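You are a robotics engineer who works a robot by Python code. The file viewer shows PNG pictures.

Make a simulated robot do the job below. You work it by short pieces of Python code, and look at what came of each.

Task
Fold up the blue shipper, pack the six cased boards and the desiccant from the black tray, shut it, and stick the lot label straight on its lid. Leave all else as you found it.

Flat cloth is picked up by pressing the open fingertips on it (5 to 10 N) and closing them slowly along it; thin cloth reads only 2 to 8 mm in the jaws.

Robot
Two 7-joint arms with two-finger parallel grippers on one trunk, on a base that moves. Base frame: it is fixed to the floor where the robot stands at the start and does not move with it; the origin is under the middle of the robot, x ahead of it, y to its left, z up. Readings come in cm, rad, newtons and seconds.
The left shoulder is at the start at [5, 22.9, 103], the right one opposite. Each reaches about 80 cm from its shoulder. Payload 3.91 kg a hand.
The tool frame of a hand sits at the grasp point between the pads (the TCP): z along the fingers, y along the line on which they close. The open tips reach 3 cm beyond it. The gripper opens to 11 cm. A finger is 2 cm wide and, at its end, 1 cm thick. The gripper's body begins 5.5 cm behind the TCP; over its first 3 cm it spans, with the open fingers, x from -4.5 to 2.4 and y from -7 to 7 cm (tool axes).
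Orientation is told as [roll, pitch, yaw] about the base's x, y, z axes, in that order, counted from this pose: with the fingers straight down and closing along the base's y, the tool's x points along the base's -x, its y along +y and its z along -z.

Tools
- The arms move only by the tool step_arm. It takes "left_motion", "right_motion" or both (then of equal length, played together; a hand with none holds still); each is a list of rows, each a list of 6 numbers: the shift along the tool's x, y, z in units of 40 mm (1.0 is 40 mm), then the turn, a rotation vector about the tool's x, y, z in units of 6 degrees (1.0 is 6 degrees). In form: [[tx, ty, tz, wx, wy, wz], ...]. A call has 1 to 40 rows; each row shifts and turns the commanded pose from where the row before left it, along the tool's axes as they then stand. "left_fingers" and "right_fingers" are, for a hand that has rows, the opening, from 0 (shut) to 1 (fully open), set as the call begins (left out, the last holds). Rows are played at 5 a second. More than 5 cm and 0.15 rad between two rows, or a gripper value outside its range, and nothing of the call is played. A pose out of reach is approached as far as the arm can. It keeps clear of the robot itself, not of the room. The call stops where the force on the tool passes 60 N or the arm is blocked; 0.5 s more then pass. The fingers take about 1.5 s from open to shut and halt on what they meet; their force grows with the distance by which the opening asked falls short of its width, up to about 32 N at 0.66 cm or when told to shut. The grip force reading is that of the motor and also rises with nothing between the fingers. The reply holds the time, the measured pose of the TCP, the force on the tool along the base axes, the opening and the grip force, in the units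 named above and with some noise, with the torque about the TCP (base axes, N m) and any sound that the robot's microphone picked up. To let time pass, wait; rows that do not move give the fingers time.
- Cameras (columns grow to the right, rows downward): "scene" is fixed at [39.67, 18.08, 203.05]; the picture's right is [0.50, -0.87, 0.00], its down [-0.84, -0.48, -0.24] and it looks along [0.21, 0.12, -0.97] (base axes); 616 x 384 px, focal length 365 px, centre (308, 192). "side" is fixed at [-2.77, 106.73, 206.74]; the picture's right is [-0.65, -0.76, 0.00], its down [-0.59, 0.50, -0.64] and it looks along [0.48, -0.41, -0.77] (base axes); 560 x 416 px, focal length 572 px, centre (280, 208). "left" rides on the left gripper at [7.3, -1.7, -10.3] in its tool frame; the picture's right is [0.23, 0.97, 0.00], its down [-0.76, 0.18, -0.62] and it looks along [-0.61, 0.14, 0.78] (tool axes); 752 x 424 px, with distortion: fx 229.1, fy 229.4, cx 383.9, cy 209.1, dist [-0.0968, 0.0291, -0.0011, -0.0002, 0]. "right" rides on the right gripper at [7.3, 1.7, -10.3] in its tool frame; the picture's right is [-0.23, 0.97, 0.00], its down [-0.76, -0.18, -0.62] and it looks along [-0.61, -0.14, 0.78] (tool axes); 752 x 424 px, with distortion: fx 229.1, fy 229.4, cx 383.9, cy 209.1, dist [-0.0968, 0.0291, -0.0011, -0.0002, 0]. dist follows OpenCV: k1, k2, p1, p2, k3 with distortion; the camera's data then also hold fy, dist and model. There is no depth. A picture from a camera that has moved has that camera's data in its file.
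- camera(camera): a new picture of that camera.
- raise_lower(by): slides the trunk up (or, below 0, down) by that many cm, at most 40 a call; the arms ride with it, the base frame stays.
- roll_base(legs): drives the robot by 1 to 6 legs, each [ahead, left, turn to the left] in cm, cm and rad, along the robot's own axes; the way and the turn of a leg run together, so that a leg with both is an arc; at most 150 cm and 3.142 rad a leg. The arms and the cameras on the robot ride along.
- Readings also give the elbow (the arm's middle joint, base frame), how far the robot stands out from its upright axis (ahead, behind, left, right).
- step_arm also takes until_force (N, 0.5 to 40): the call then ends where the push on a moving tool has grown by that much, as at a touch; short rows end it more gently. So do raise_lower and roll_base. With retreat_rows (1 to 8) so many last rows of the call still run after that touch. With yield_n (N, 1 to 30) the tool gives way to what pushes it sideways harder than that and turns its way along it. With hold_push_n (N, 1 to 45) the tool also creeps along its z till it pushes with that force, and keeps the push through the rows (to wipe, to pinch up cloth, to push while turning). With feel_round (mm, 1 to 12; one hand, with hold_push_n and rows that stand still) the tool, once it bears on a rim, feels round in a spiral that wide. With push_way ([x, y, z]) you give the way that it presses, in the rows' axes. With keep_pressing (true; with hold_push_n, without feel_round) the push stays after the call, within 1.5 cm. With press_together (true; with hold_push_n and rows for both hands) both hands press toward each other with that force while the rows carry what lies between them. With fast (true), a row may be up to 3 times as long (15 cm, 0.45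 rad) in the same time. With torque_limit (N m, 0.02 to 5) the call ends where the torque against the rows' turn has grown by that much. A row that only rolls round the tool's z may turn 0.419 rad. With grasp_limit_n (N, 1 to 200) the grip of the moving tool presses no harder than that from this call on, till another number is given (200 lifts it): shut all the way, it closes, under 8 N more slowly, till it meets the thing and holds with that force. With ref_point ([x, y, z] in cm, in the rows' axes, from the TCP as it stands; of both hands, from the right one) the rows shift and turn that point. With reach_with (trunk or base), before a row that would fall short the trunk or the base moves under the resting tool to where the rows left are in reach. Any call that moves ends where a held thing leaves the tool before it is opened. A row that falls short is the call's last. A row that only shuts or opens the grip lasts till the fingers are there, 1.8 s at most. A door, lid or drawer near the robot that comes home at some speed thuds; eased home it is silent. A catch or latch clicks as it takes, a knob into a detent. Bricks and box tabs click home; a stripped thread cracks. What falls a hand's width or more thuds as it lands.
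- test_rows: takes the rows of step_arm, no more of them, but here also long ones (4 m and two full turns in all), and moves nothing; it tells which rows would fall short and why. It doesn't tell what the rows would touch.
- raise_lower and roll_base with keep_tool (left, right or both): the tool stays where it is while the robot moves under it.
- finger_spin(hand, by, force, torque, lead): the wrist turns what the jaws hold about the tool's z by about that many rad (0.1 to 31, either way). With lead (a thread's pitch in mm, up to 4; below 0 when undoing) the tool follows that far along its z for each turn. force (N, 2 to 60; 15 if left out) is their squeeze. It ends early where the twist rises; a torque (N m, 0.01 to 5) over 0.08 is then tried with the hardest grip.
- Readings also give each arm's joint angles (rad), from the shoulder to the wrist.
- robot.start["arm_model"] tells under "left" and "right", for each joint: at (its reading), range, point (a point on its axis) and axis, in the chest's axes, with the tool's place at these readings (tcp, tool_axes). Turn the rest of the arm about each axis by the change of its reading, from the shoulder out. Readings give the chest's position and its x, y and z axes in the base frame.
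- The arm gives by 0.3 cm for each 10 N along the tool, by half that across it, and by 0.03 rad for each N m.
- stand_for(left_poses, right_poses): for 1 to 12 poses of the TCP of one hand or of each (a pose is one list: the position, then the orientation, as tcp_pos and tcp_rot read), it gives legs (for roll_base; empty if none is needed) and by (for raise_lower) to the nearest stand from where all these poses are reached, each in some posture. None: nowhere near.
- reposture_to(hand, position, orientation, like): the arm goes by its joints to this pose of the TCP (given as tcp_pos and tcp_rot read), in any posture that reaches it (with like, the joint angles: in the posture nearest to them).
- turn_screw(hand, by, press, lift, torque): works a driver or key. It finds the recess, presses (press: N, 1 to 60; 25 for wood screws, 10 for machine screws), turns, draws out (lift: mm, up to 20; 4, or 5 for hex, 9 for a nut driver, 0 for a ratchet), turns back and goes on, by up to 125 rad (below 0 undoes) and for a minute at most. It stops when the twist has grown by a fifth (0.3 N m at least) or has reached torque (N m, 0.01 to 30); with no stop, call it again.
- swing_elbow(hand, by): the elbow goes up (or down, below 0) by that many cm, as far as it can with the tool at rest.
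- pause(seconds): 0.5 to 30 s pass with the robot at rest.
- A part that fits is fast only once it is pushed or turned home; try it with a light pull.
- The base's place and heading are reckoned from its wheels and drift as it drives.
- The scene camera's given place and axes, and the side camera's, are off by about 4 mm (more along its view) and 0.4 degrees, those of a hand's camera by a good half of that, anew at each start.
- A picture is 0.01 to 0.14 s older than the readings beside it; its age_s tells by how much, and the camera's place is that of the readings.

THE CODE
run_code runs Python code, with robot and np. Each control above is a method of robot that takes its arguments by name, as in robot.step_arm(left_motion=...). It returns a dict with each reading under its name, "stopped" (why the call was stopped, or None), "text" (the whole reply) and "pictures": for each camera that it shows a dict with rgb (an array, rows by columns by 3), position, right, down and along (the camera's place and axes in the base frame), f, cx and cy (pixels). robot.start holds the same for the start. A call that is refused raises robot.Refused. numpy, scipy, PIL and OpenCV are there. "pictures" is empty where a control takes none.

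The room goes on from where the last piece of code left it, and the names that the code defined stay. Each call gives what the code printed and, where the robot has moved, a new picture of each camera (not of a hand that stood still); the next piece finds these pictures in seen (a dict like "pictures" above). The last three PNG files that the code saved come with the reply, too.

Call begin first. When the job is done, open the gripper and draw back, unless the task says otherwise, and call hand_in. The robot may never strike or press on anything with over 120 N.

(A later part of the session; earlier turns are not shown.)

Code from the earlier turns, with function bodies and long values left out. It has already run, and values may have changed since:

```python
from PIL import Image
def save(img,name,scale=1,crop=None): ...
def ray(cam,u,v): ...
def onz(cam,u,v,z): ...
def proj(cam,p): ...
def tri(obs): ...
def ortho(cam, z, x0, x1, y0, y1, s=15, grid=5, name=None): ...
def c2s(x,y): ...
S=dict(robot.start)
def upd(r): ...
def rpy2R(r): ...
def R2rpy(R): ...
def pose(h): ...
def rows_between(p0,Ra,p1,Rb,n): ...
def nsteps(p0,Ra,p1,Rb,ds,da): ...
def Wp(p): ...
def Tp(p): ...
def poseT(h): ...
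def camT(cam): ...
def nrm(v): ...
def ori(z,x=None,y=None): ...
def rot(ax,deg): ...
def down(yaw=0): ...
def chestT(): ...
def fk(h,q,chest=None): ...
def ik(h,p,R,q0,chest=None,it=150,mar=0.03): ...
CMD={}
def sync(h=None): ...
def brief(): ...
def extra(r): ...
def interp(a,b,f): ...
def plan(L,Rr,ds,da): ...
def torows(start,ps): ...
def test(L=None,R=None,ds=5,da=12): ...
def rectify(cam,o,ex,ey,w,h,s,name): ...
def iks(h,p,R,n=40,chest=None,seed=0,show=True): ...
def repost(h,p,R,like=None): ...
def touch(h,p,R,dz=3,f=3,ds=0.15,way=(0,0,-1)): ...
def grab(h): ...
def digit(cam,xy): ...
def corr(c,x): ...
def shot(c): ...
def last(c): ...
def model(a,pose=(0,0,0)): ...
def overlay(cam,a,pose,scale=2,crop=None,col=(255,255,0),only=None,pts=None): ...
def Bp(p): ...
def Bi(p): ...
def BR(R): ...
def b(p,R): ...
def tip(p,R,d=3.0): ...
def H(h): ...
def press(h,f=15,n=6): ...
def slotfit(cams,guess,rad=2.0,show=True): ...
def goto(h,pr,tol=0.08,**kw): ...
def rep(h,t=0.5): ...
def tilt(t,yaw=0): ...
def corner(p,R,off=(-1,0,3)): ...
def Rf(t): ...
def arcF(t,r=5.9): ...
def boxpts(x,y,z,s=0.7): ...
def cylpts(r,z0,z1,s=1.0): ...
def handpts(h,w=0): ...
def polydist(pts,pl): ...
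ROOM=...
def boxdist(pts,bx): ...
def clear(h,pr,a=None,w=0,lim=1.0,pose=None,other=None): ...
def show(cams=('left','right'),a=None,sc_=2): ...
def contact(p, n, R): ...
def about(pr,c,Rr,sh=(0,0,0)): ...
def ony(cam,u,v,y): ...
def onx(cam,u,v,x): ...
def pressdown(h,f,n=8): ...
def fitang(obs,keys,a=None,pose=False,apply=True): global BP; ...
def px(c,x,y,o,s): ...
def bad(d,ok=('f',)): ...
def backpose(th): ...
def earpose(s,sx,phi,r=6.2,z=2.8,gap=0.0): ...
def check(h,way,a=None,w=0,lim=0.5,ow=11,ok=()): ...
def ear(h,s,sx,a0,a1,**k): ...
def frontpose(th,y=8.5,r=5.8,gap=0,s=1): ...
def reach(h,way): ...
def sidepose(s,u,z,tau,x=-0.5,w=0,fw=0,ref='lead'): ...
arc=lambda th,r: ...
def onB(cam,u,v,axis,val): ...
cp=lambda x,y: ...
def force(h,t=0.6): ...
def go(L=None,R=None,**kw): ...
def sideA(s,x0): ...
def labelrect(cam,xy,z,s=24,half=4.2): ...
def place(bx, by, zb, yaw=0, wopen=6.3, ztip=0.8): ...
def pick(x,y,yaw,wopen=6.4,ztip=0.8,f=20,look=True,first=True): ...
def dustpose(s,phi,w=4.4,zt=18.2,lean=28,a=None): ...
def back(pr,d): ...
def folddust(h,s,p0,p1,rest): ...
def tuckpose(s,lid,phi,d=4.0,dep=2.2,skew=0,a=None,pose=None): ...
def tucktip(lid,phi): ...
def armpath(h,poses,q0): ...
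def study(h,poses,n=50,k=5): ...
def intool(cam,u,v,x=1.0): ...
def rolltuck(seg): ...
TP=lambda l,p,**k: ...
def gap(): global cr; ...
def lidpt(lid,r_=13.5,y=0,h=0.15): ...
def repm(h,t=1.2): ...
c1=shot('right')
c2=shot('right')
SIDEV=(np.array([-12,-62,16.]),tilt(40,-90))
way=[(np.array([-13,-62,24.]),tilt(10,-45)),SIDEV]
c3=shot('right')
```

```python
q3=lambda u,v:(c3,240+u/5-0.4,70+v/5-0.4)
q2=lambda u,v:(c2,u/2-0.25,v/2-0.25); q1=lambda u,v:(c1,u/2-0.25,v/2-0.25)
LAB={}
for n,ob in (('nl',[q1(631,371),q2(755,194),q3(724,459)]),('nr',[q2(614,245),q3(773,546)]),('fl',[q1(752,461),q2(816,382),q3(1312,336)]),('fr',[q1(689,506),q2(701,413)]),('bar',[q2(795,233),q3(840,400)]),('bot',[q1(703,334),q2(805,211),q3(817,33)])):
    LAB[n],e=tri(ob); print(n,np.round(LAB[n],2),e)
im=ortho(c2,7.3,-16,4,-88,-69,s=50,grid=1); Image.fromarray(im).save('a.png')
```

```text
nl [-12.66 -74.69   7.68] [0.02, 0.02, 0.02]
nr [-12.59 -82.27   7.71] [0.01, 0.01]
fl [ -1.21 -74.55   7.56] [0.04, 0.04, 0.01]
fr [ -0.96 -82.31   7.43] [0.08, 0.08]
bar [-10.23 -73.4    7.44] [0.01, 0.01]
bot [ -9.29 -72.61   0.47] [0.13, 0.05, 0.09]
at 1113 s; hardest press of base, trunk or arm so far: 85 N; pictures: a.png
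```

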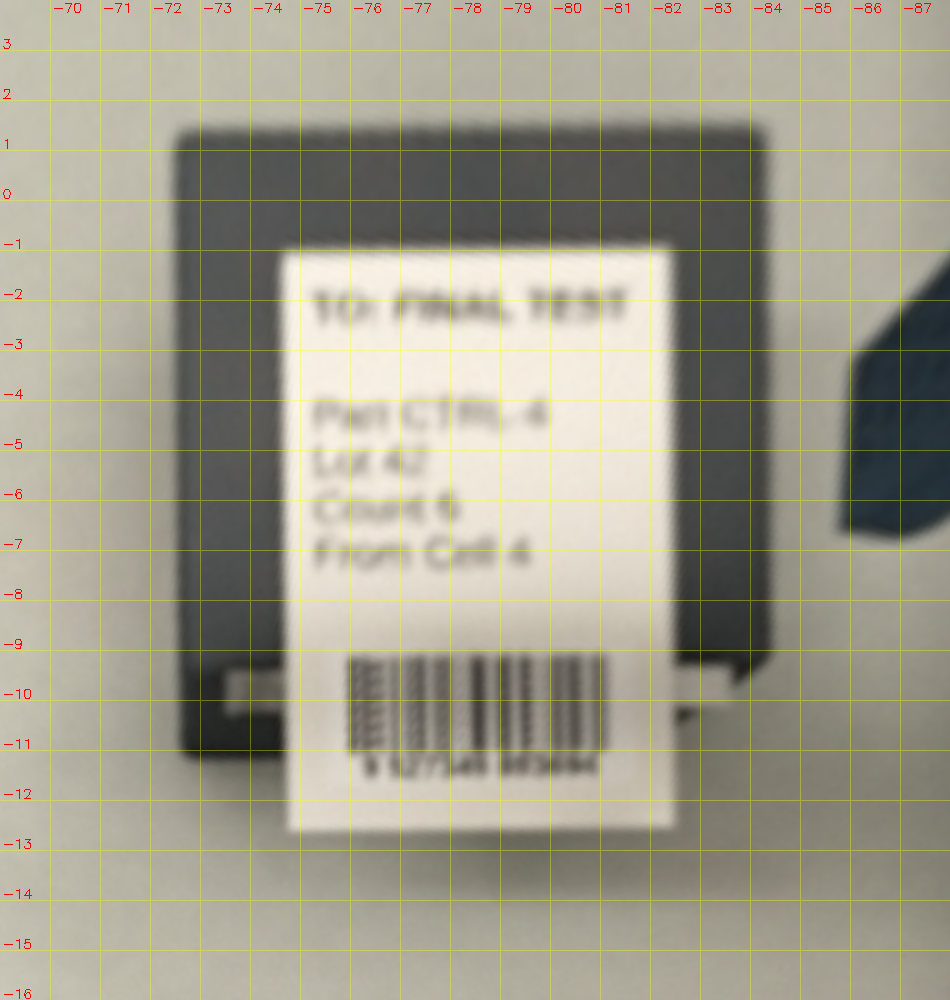

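```python
ROOM['disp']=((-10.25,1.4),(-84.4,-72.4),(0,7.5))
def flat(pitch=5,yaw=0,s=1):
    z=rot('z',yaw)@np.array([np.cos(np.radians(pitch)),0,-np.sin(np.radians(pitch))]); return ori(z,x=rot('z',yaw)@np.array([0,s,0.]))
tipT=lambda p,R:(np.array(p,float)-3*R[:,2],R)
for s in (1,-1):
    G=tipT((-10.85,-78.47,7.62),flat(5,0.6,s)); print(s,clear('right',G,None,2.5,0.6))
    study('right',[back(G,8),back(G,4),G,(G[0]+[0,0,6],G[1])],n=40,k=4)
print(S['stands out'],S['robot x, y, heading'],S['trunk travel left (down, up)'],chestT()[0])
G=tipT((-10.85,-78.47,7.62),flat(5,0.6,1))
way=[(np.array([-16,-63,20.]),tilt(50,-60)),(back(G,6)[0]+[0,4,7],G[1]),back(G,6),G]
check('right',way,w=3); print(reach('right',way))
```

```text
1 {'f-/disp': 0.7}
right 35 35
1 0.7 [ 0.71  1.87 -1.76  1.6  -1.81 -1.   -1.25] [-54. -69.  35.] -> [ 0.8   1.84 -1.53  1.59 -1.9  -0.69 -1.15] [-54. -69.  35.]
1 0.53 [-0.62  0.62  0.95  1.6   2.22 -0.73  0.2 ] [-63. -58.  10.] -> [-0.55  0.86  0.82  1.59  2.16 -0.54  0.4 ] [-58. -63.  13.]
1 0.51 [ 1.18  1.92 -2.06  1.6   1.13  0.85  1.96] [-58. -69.  33.] -> [ 1.27  1.86 -1.85  1.59  1.04  0.56  2.08] [-56. -69.  32.]
1 0.41 [ 0.26  0.3   1.47  1.6   1.24 -1.59  0.34] [-42. -50.   2.] -> [ 0.42  0.35  1.27  1.59  1.09 -1.49  0.46] [-37. -51.   4.]
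-1 {'f+/disp': 0.7, 'cam/wall': 6.1}
right 28 26
1 0.84 [-0.27  0.44  1.13  1.6  -1.39  1.06  0.38] [-56. -54.   4.] -> [-0.13  0.6   0.95  1.59 -1.53  0.94  0.59] [-52. -58.   5.]
1 0.7 [-0.46  0.53  1.03  1.6  -1.17  0.88  0.32] [-60. -56.   6.] -> [-0.35  0.73  0.87  1.59 -1.28  0.71  0.54] [-56. -61.   9.]
1 0.67 [ 0.1   1.87 -1.36  1.6  -1.63 -1.18  1.86] [-50. -69.  37.] -> [ 0.17  1.89 -1.11  1.59 -1.67 -0.88  1.93] [-50. -69.  38.]
1 0.6 [-0.55  0.58  0.98  1.6  -1.03  0.78  0.25] [-62. -57.   8.] -> [-0.47  0.81  0.83  1.59 -1.11  0.6   0.47] [-58. -62.  11.]
[51.7, 29.5, 54.8, 58.0] [13.06, 46.62, 0.115] [-37.9, 12.4] [-54.57376525 -15.96934084  30.02      ]
check {'f-/disp': 0.7}
True
at 1113 s; hardest press of base, trunk or arm so far: 85 N; pictures: scene, side
```

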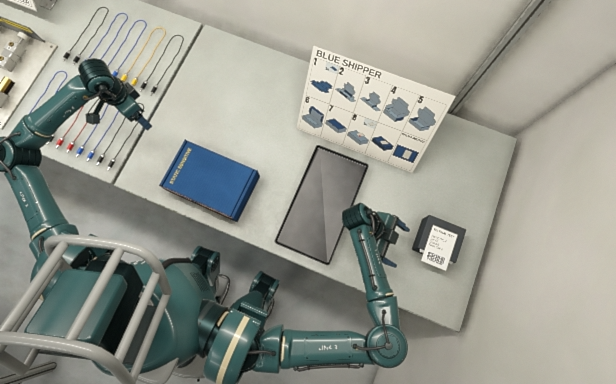

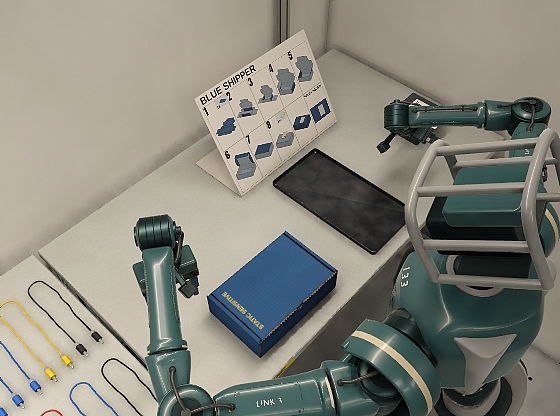

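```python
print(np.round(onz(c2,331/2,10/2,0),1),np.round(onz(c2,668/2,516/2,0),1))
cs=shot('scene'); print([np.round(onz(cs,u,v,z),1) for u,v,z in((461,331,0),(516,138,0),(398,311,-86),(376,382,-86))])
go(R=way[0],rf=0.3,quiet=True); brief()
go(R=way[1],quiet=True); brief()
goto('right',back(G,6),until_force=6); brief()
cr=shot('right'); save(cr['rgb'],'a.png',4,(220,20,560,280))
```

```text
[-26.8 -93.8   0. ] [ 15.8 -94.   -0. ]
[array([-26.2, -94.9,   0. ]), array([ 41. , -93.6,   0. ]), array([-26., -96., -86.]), array([-62.8, -97.3, -86. ])]
t=1114.9 stop=None
 l p=[-7.58, 16.84, 22.8] z=[-0.01, 0.0, -1.0] x=[-0.93, 0.36, 0.01] F=[-0.4, -0.7, 0.2] w=7.73 g=0.0 elb=[-31.0, 32.0, 31.0] q=[1.65, 1.0, -1.29, 1.63, -1.5, 1.92, -2.87]
 r p=[-15.84, -62.93, 20.09] z=[0.38, -0.67, -0.64] x=[-0.32, 0.56, -0.77] F=[0.1, -0.3, 0.7] w=3.31 g=0.0 elb=[-46.0, -70.0, 30.0] q=[1.81, 1.52, -1.7, 2.29, 0.78, -1.81, 1.68]
t=1118.4 stop=None
 l p=[-7.57, 16.84, 22.78] z=[-0.0, 0.0, -1.0] x=[-0.93, 0.36, 0.0] F=[0.2, 0.1, -0.6] w=7.73 g=0.0 elb=[-32.0, 32.0, 31.0] q=[1.66, 1.0, -1.28, 1.62, -1.5, 1.93, -2.87]
 r p=[-19.94, -74.52, 15.37] z=[1.0, 0.0, -0.08] x=[-0.0, 1.0, 0.0] F=[-0.1, -0.4, -0.4] w=3.31 g=0.0 elb=[-65.0, -60.0, 12.0] q=[2.35, 2.44, -2.11, 1.88, 2.09, -0.52, 0.54]
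t=1123.5 stop=None
 l p=[-7.57, 16.83, 22.78] z=[-0.0, 0.0, -1.0] x=[-0.93, 0.36, 0.0] F=[0.3, 0.6, 0.1] w=7.73 g=0.0 elb=[-31.0, 32.0, 31.0] q=[1.65, 1.0, -1.28, 1.63, -1.5, 1.93, -2.87]
 r p=[-19.79, -78.54, 8.49] z=[1.0, 0.01, -0.08] x=[-0.01, 1.0, 0.0] F=[0.6, -0.4, -0.6] w=3.31 g=0.0 elb=[-62.0, -59.0, 9.0] q=[2.54, 2.47, -2.23, 1.59, 2.22, -0.68, 0.22]
at 1124 s; hardest press of base, trunk or arm so far: 85 N; pictures: scene, right, side, a.png
```

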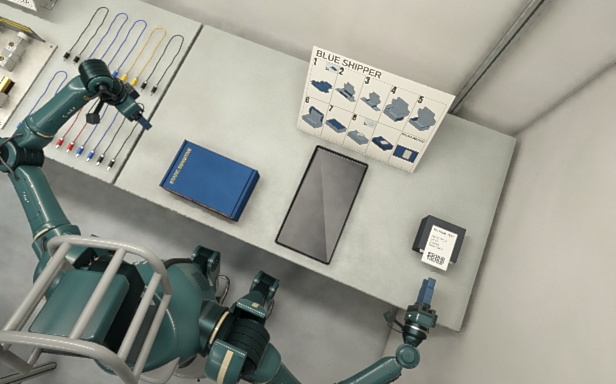

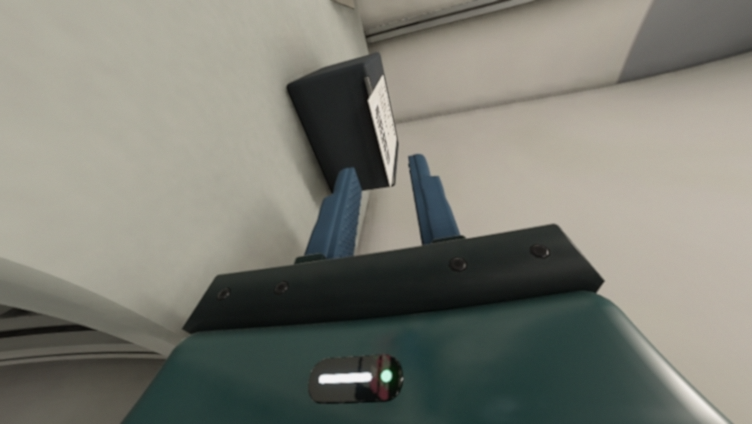

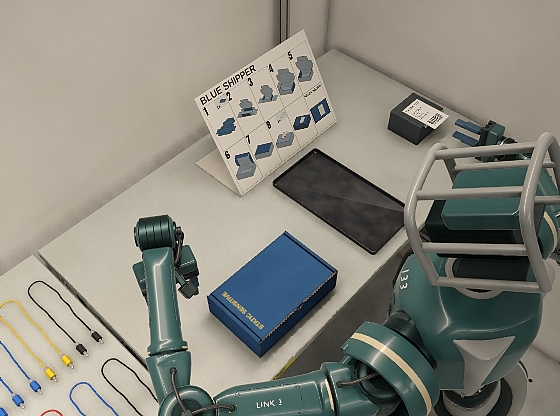

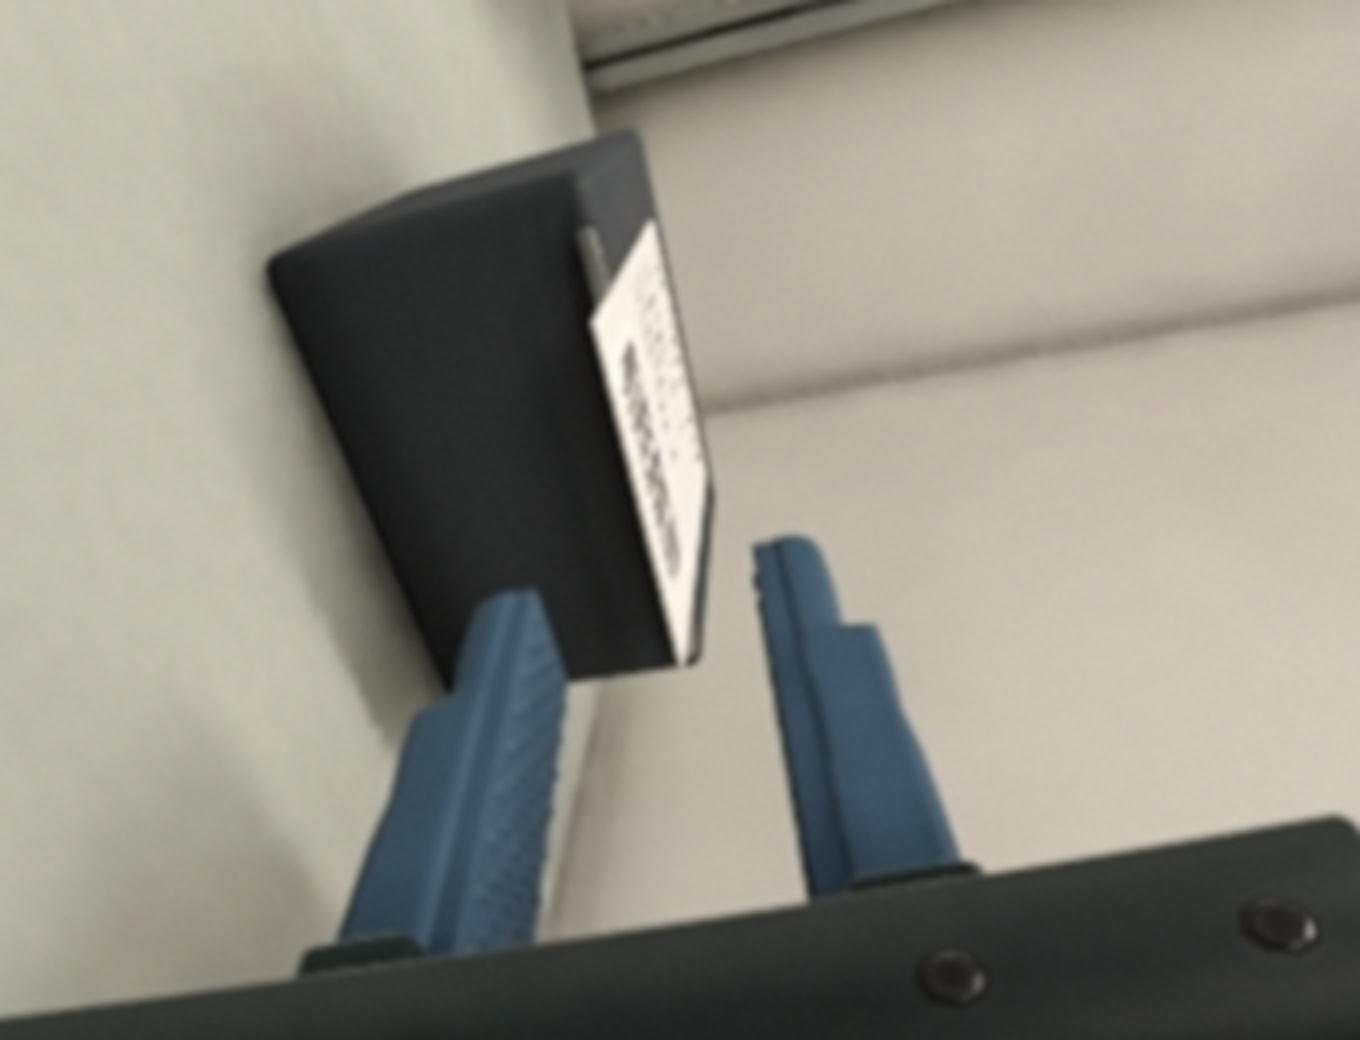

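```python
q4=lambda u,v:(cr,220+u/4-0.375,20+v/4-0.375)
print(np.round(onx(*q4(589,321),-12.66),2),np.round(onx(*q4(683,666),-12.59),2),np.round(onx(*q4(654,219),-1.21),2))
G=tipT((-10.85,-78.47,7.6),flat(4,0.6,1))
print(reach('right',[G,(G[0]+[0,0,3],G[1]),(G[0]+[-4,0,8],G[1])]))
r=goto('right',G,ds=0.8,until_force=3); brief()
cr=shot('right'); save(cr['rgb'],'a.png',4,(220,0,560,260))
c_side=shot('side'); save(c_side['rgb'],'b.png',10,(380,80,500,170))
```

```text
[-12.66 -74.81   7.47] [-12.59 -82.34   7.6 ] [ -1.21 -74.78   7.58]
True
t=1128.0 stop=None
 l p=[-7.57, 16.83, 22.78] z=[-0.0, 0.0, -1.0] x=[-0.93, 0.36, 0.0] F=[0.0, 0.0, 0.1] w=7.73 g=0.1 elb=[-31.0, 32.0, 31.0] q=[1.65, 1.0, -1.28, 1.63, -1.5, 1.93, -2.87]
 r p=[-13.84, -78.59, 7.82] z=[1.0, 0.01, -0.07] x=[-0.01, 1.0, 0.0] F=[0.3, -0.3, 0.8] w=3.31 g=0.1 elb=[-57.0, -61.0, 8.0] q=[2.72, 2.39, -2.4, 1.48, 2.2, -0.61, 0.2]
at 1128 s; hardest press of base, trunk or arm so far: 85 N; pictures: scene, right, side, a.png, b.png
```

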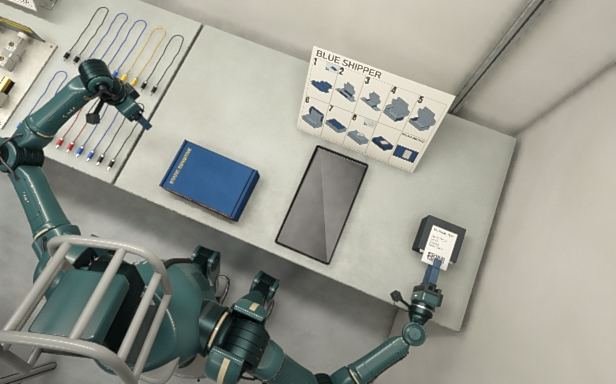

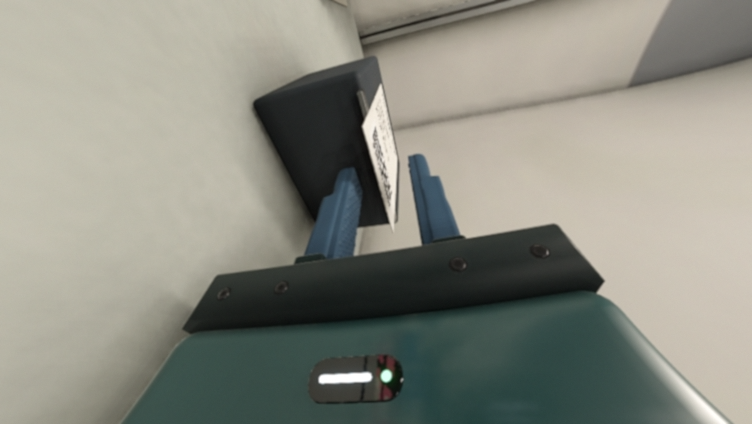

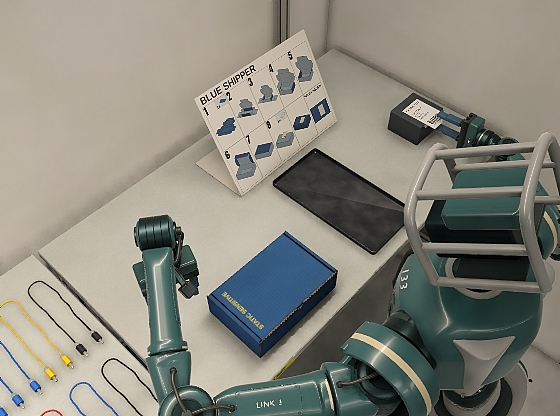

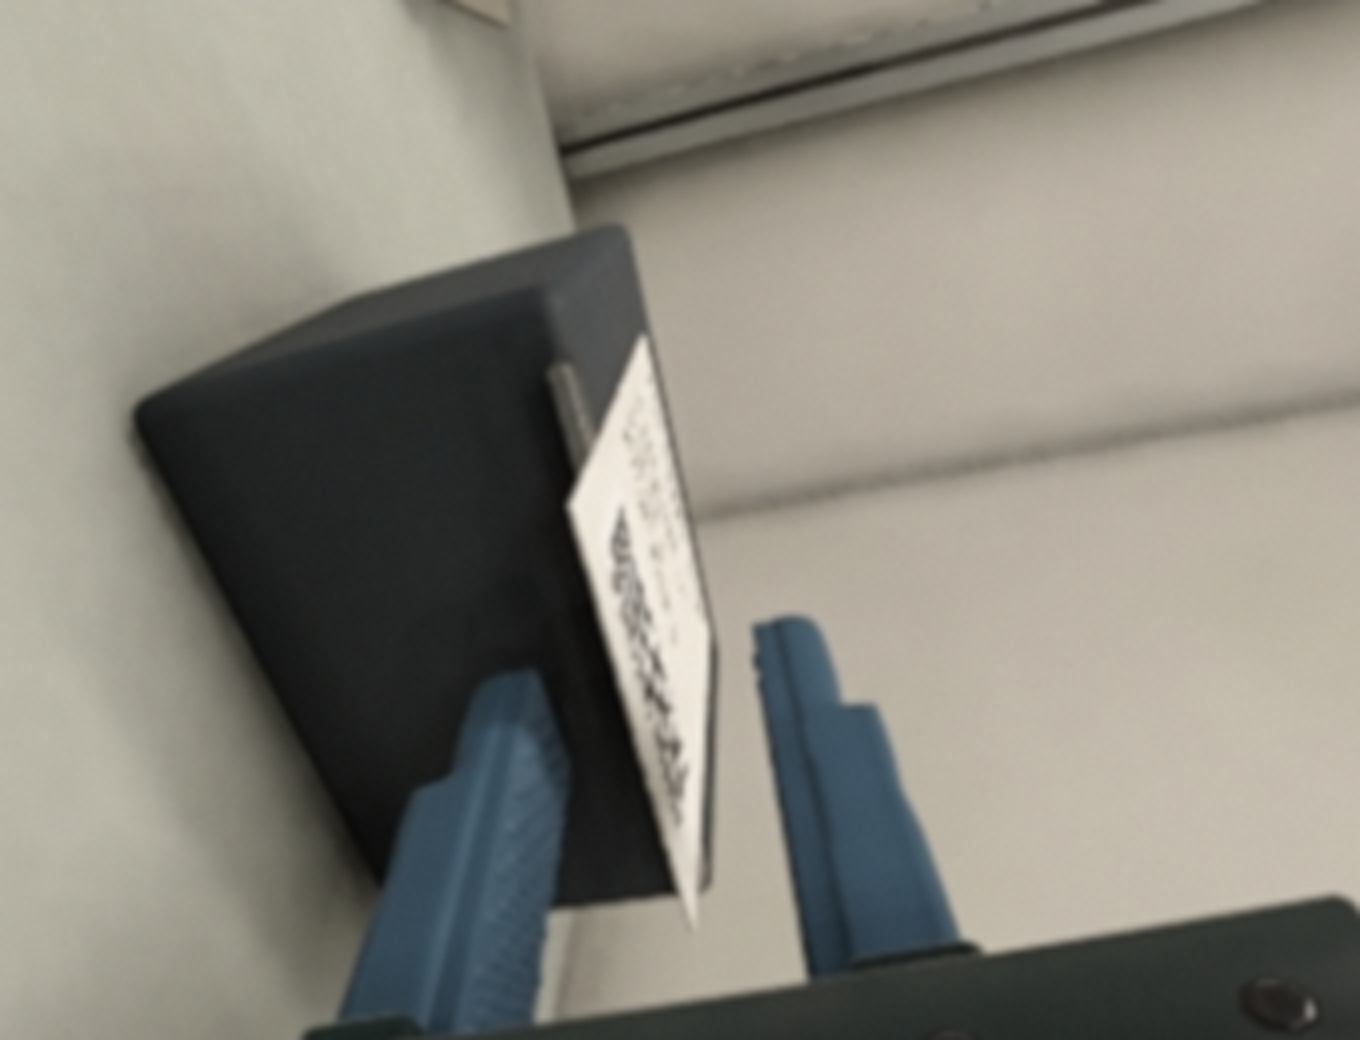

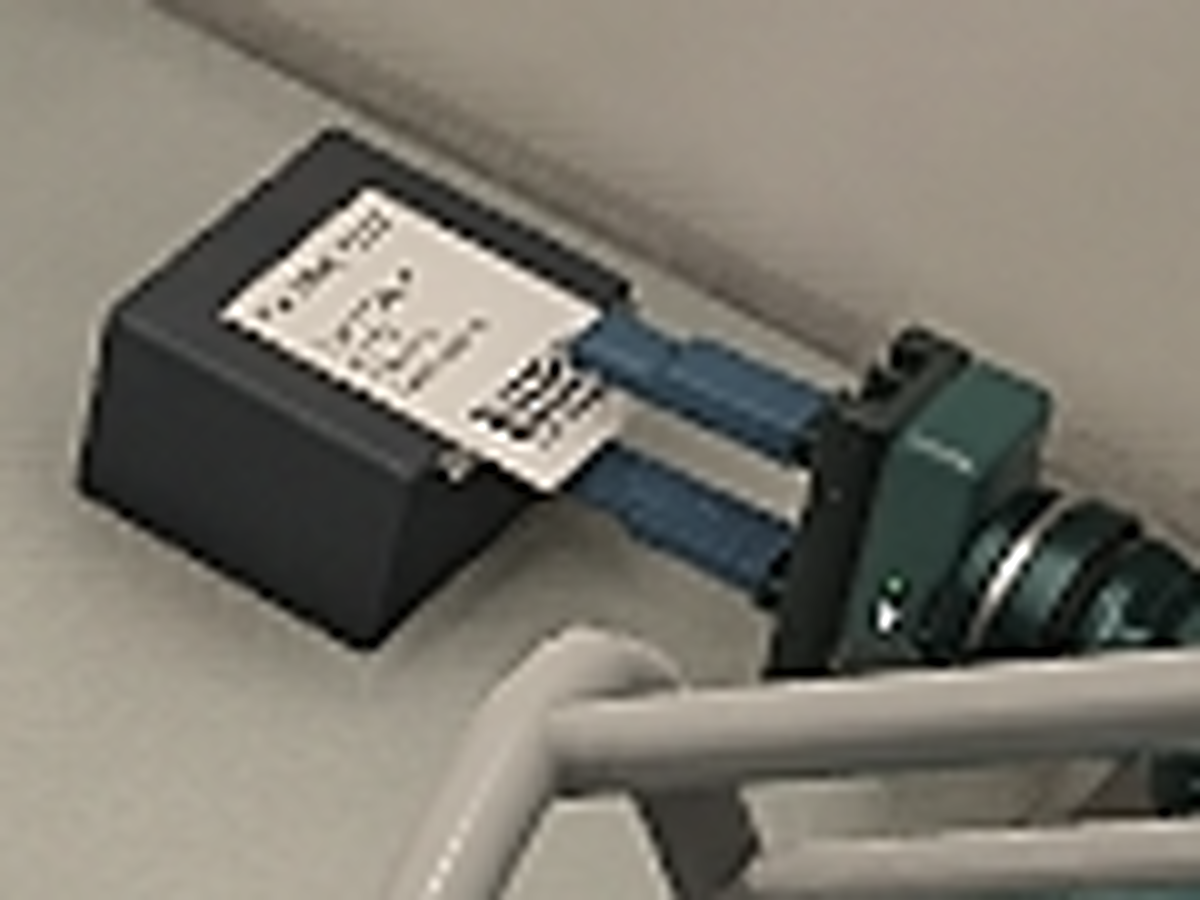

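```python
G=tipT((-10.85,-78.47,7.6),flat(2,0.6,1))
go(R=G,rf=0.08,hold=4,quiet=True,until_force=4); repm('right',0.6)
go(R=CMD['right'],rf=0,hold=5,quiet=True); print(S['right_grip_width'],S['right_grip_force']); repm('right',0.6)
cr=shot('right'); save(cr['rgb'],'a.png',5,(290,40,470,250))
r=go(R=(G[0]+[0,0,0.4],G[1]),ds=0.1,until_force=4,quiet=True); repm('right',0.6)
cr=shot('right'); save(cr['rgb'],'b.png',5,(290,40,470,250))
```

```text
tip [  4.23 -73.17   7.68] F [ 0.4  0.5 -0.9]
      M [-0.01  0.02  0.03] mean [-0.15, -0.22, 0.24]
0.02 30.0
  tip [  4.22 -73.16   7.67] F [-0.4  0.   1.1]
      M [ 0.   -0.22  0.05] mean [0.08, 0.17, 0.43]
  tip [  4.34 -73.3    8.08] F [-0.7  0.6 -0.3]
      M [-0.01 -0.01  0.03] mean [-0.08, -0.26, -0.31]
at 1134 s; hardest press of base, trunk or arm so far: 85 N; pictures: scene, right, side, a.png, b.png
```

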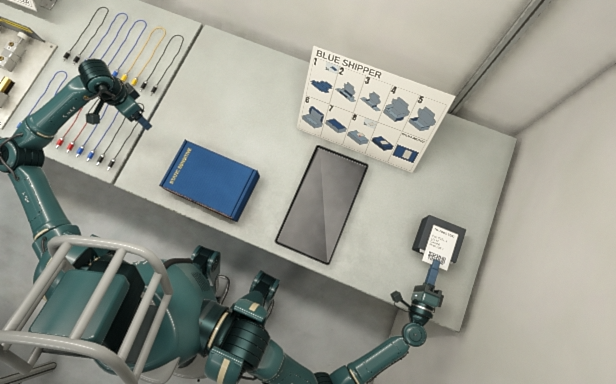

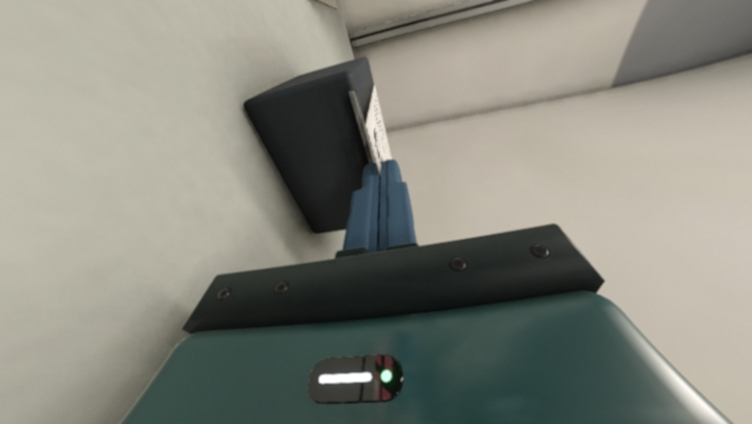

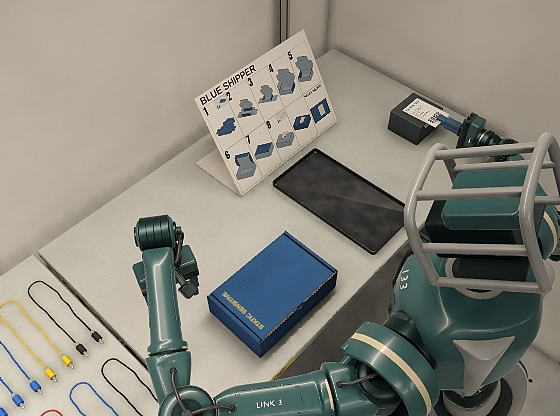

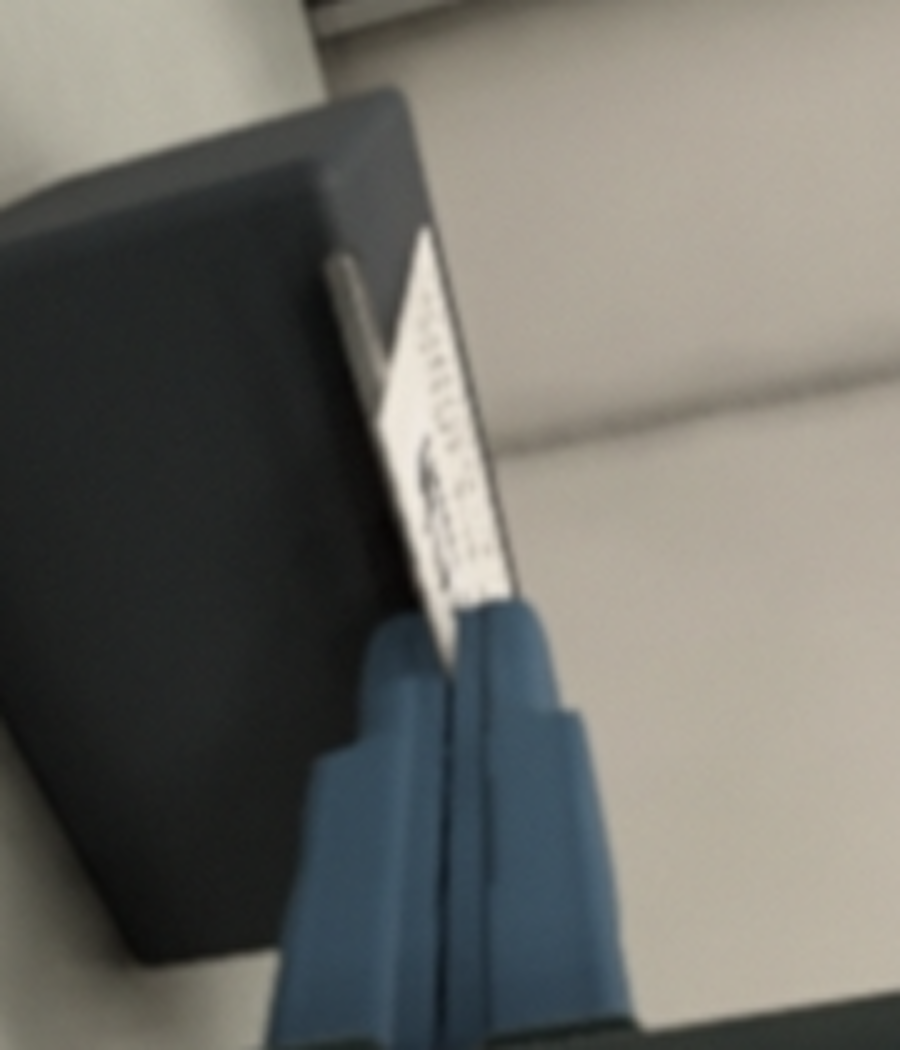

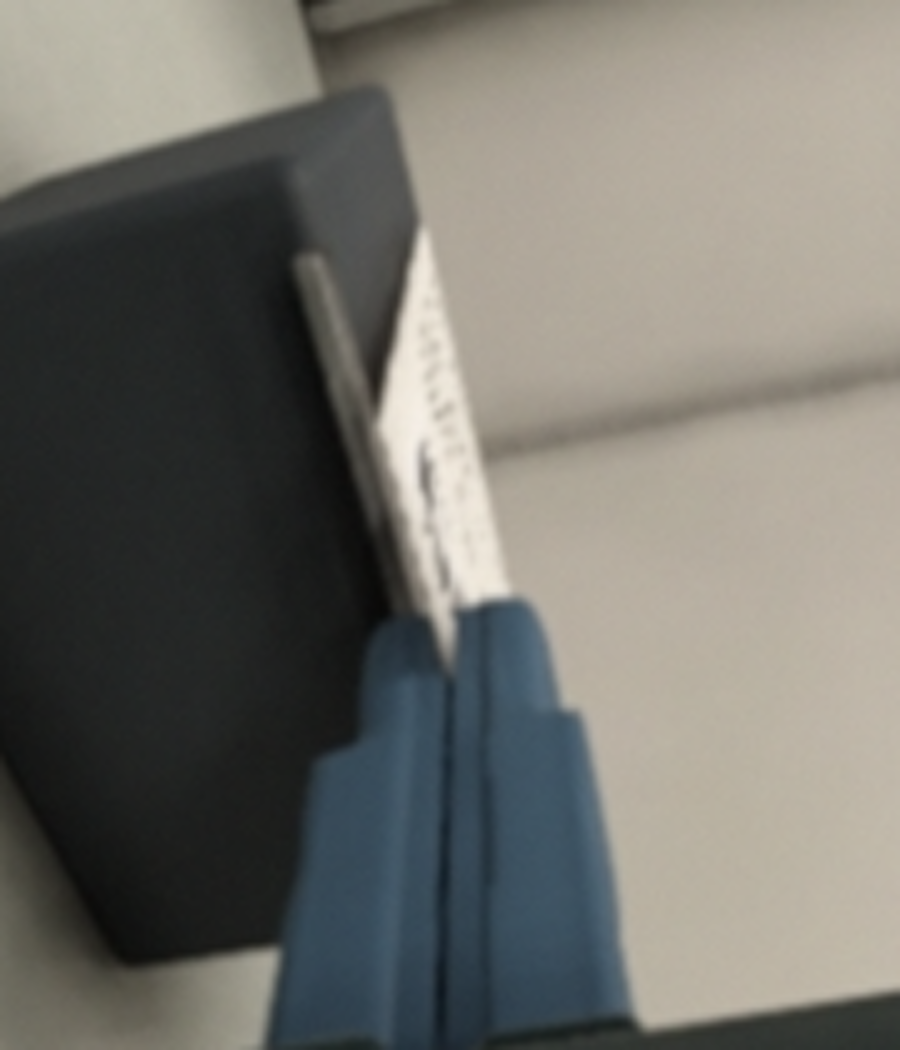

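```python
way=[(G[0]+[-1,0,4],G[1]),(G[0]+[-2,6,11],G[1]),(np.array([-14,-55,20.]),flat(4,0.6,1))]
if reach('right',way):
    go(R=way,ds=1.2)
cs=shot('scene'); im=ortho(cs,-86,-130,-20,-100,60,s=7,grid=10,name='a.png')
def T2floor(): return None
print(np.round(chestT()[0],1))
cr=shot('right'); save(cr['rgb'],'b.png',2)
c_side=shot('side'); save(c_side['rgb'],'c.png',8,(190,25,345,195))
```

```text
t=1139.5 stop=None
 l p=[-7.56, 16.83, 22.78] z=[-0.0, 0.0, -1.0] x=[-0.93, 0.36, 0.0] F=[0.6, 0.0, 0.4] w=7.73 g=0.0 elb=[-31.0, 32.0, 31.0] q=[1.65, 1.0, -1.28, 1.63, -1.5, 1.93, -2.87]
 r p=[-14.23, -54.87, 19.83] z=[1.0, 0.01, -0.07] x=[-0.01, 1.0, 0.0] F=[-0.2, 0.0, -0.5] w=0.02 g=30.0 elb=[-58.0, -69.0, 31.0] q=[1.36, 1.92, -1.76, 2.46, 2.55, 0.59, 0.44]
[-54.5 -15.9  29.2]
at 1139 s; hardest press of base, trunk or arm so far: 85 N; pictures: scene, right, side, a.png, b.png, c.png
```

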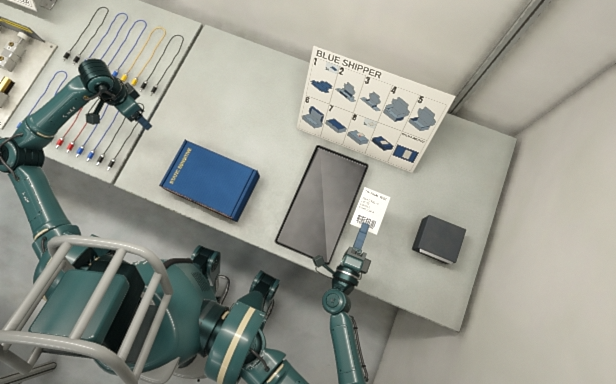

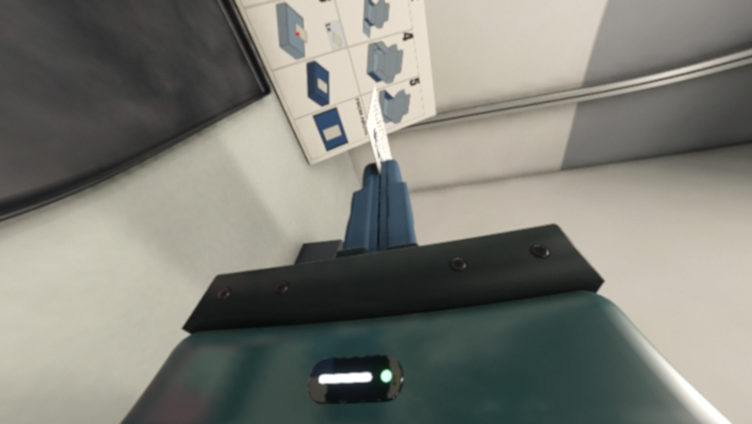

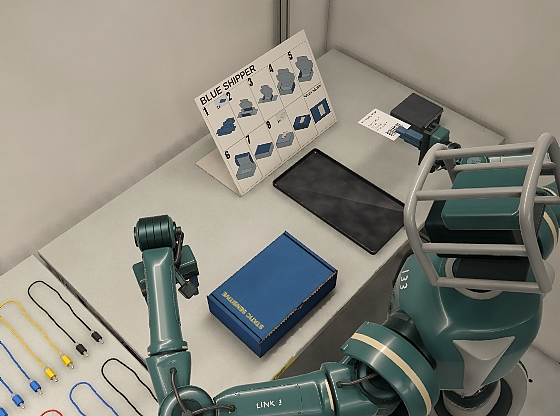

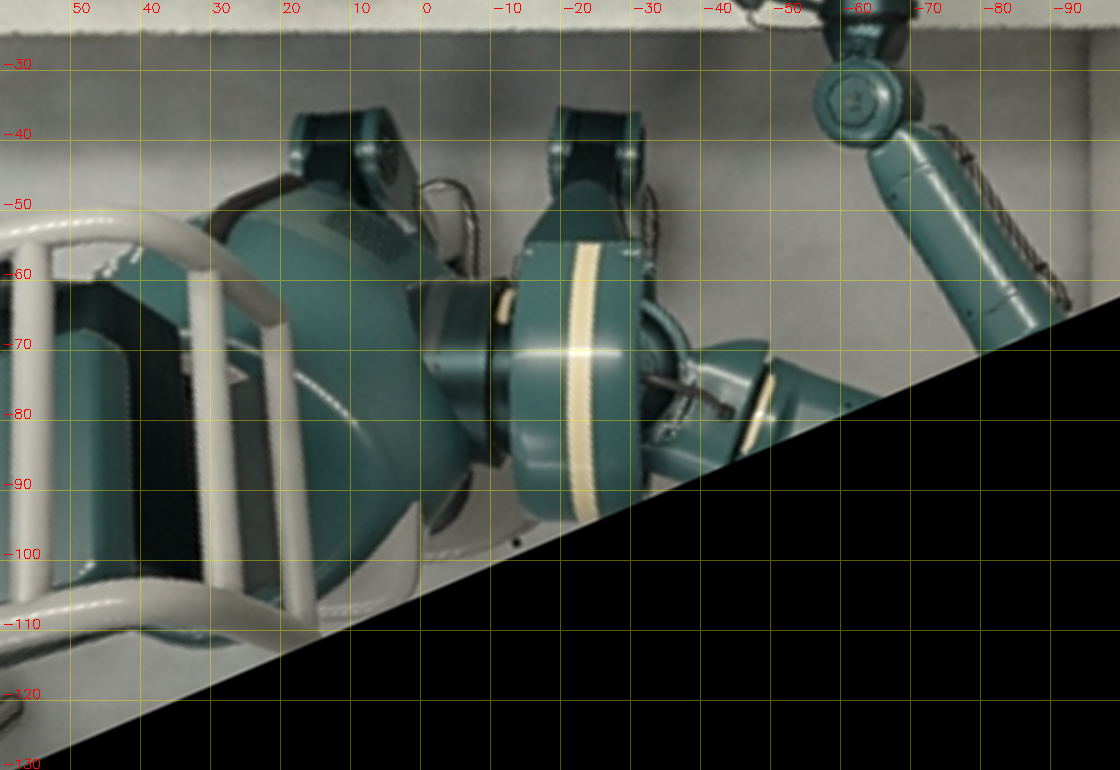

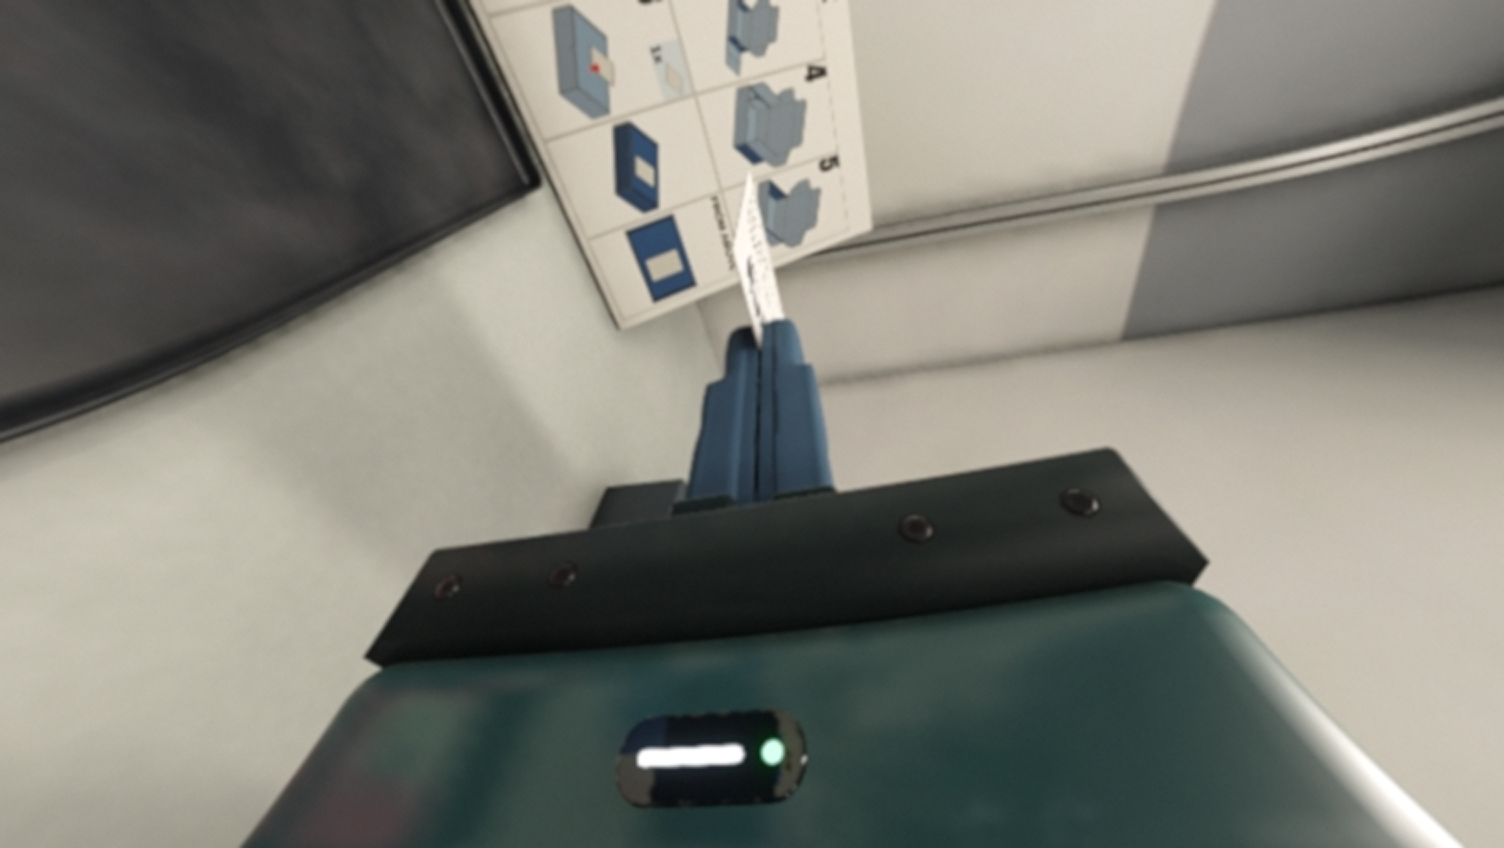

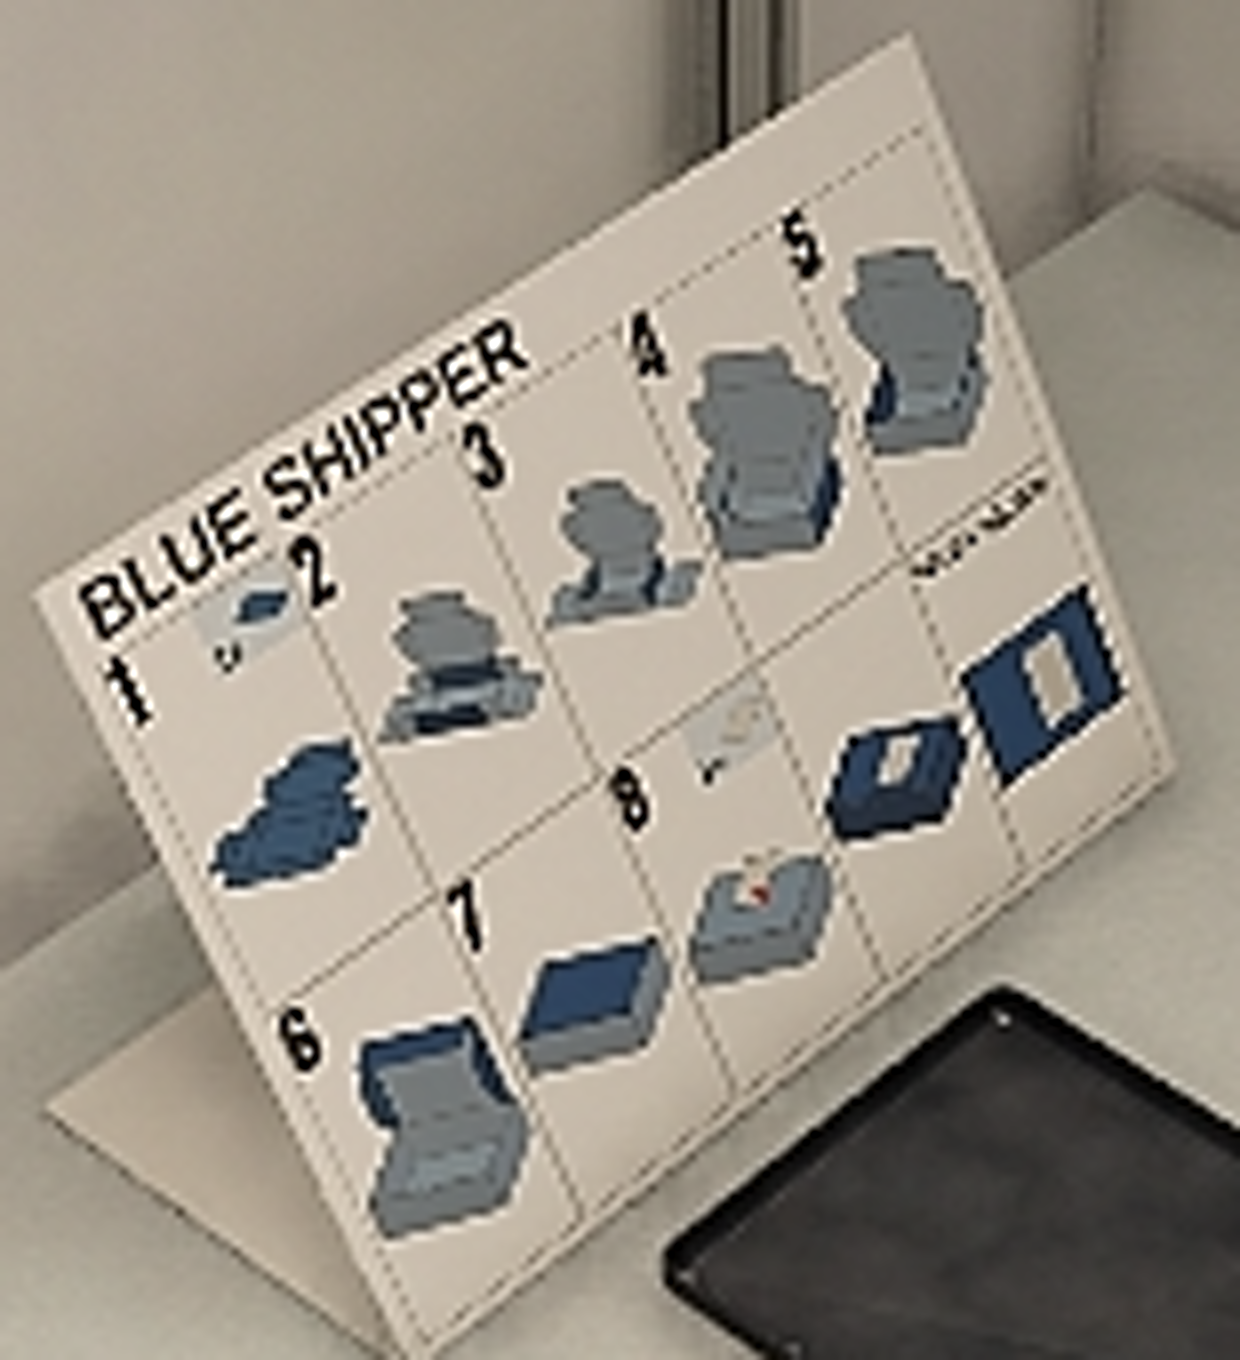

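```python
r=upd(robot.roll_base(legs=[[-17,8,0]])); extra(r); sync(); brief(); print(S['robot x, y, heading'],np.round(chestT()[0],1))
def labpose(cx=0,cy=-1.8,al=7.5,h=0,zl=7.78,yaw=0):
    R=flat(al,yaw,1); far=np.array([cx+5.715,cy,zl+h]); return tip(far-9.65*R[:,2],R)
PRE=labpose(h=4)
way=[(np.array([-26,-25,19.]),flat(5,0,1)),PRE,labpose(),back(labpose(),5)]
check('right',way[:2],w=0); print(reach('right',way))
res=study('right',way[1:],n=30,k=4)
```

```text
t=1141.3 stop=None
 l p=[-24.88, 24.6, 22.74] z=[0.0, 0.0, -1.0] x=[-0.93, 0.36, 0.0] F=[-0.7, 0.1, 1.1] w=7.73 g=0.0 elb=[-49.0, 40.0, 31.0] q=[1.65, 1.0, -1.28, 1.63, -1.5, 1.93, -2.87]
 r p=[-31.12, -47.19, 19.87] z=[1.0, 0.01, -0.07] x=[-0.01, 1.0, 0.0] F=[0.8, -0.1, -0.2] w=0.02 g=29.8 elb=[-75.0, -61.0, 31.0] q=[1.36, 1.93, -1.76, 2.45, 2.55, 0.58, 0.44]
[-4.53, 52.01, 0.117] [-71.6  -8.3  29.2]
check {}
right hand would fall short: row 1, 2, 3, 4, 5, 6 (row 1: joint 4 at its end (1 is at the shoulder); short by 0.6 cm and 0.0 rad; another posture of the arm reaches the last pose; with reach_with the robot looks for a place from which the rows are in reach)
False
right 12 12
1 0.46 [ 0.52  0.08 -1.    1.91  2.4   1.34 -0.57] [-50. -32.   3.] -> [ 0.39  0.12 -1.1   1.99  2.27  1.38 -0.5 ] [-54. -33.   1.]
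1 0.29 [ 0.28 -0.12 -0.78  1.91  2.27  1.12 -0.79] [-57. -26.   0.] -> [ 0.13 -0.06 -0.87  1.99  2.13  1.11 -0.71] [-61. -28.  -1.]
1 0.15 [ 0.72  0.18 -1.19  1.91 -0.61 -1.49  2.76] [-46. -35.   6.] -> [ 0.61  0.2  -1.29  1.99 -0.74 -1.55  2.8 ] [-48. -35.   4.]
1 0.13 [ 0.15 -0.27 -0.66  1.91 -0.94 -0.95  2.2 ] [-61. -22.   0.] -> [-0.03 -0.21 -0.74  1.99 -1.08 -0.92  2.3 ] [-66. -23.  -1.]
at 1141 s; hardest press of base, trunk or arm so far: 85 N; pictures: scene, right, left, side
```

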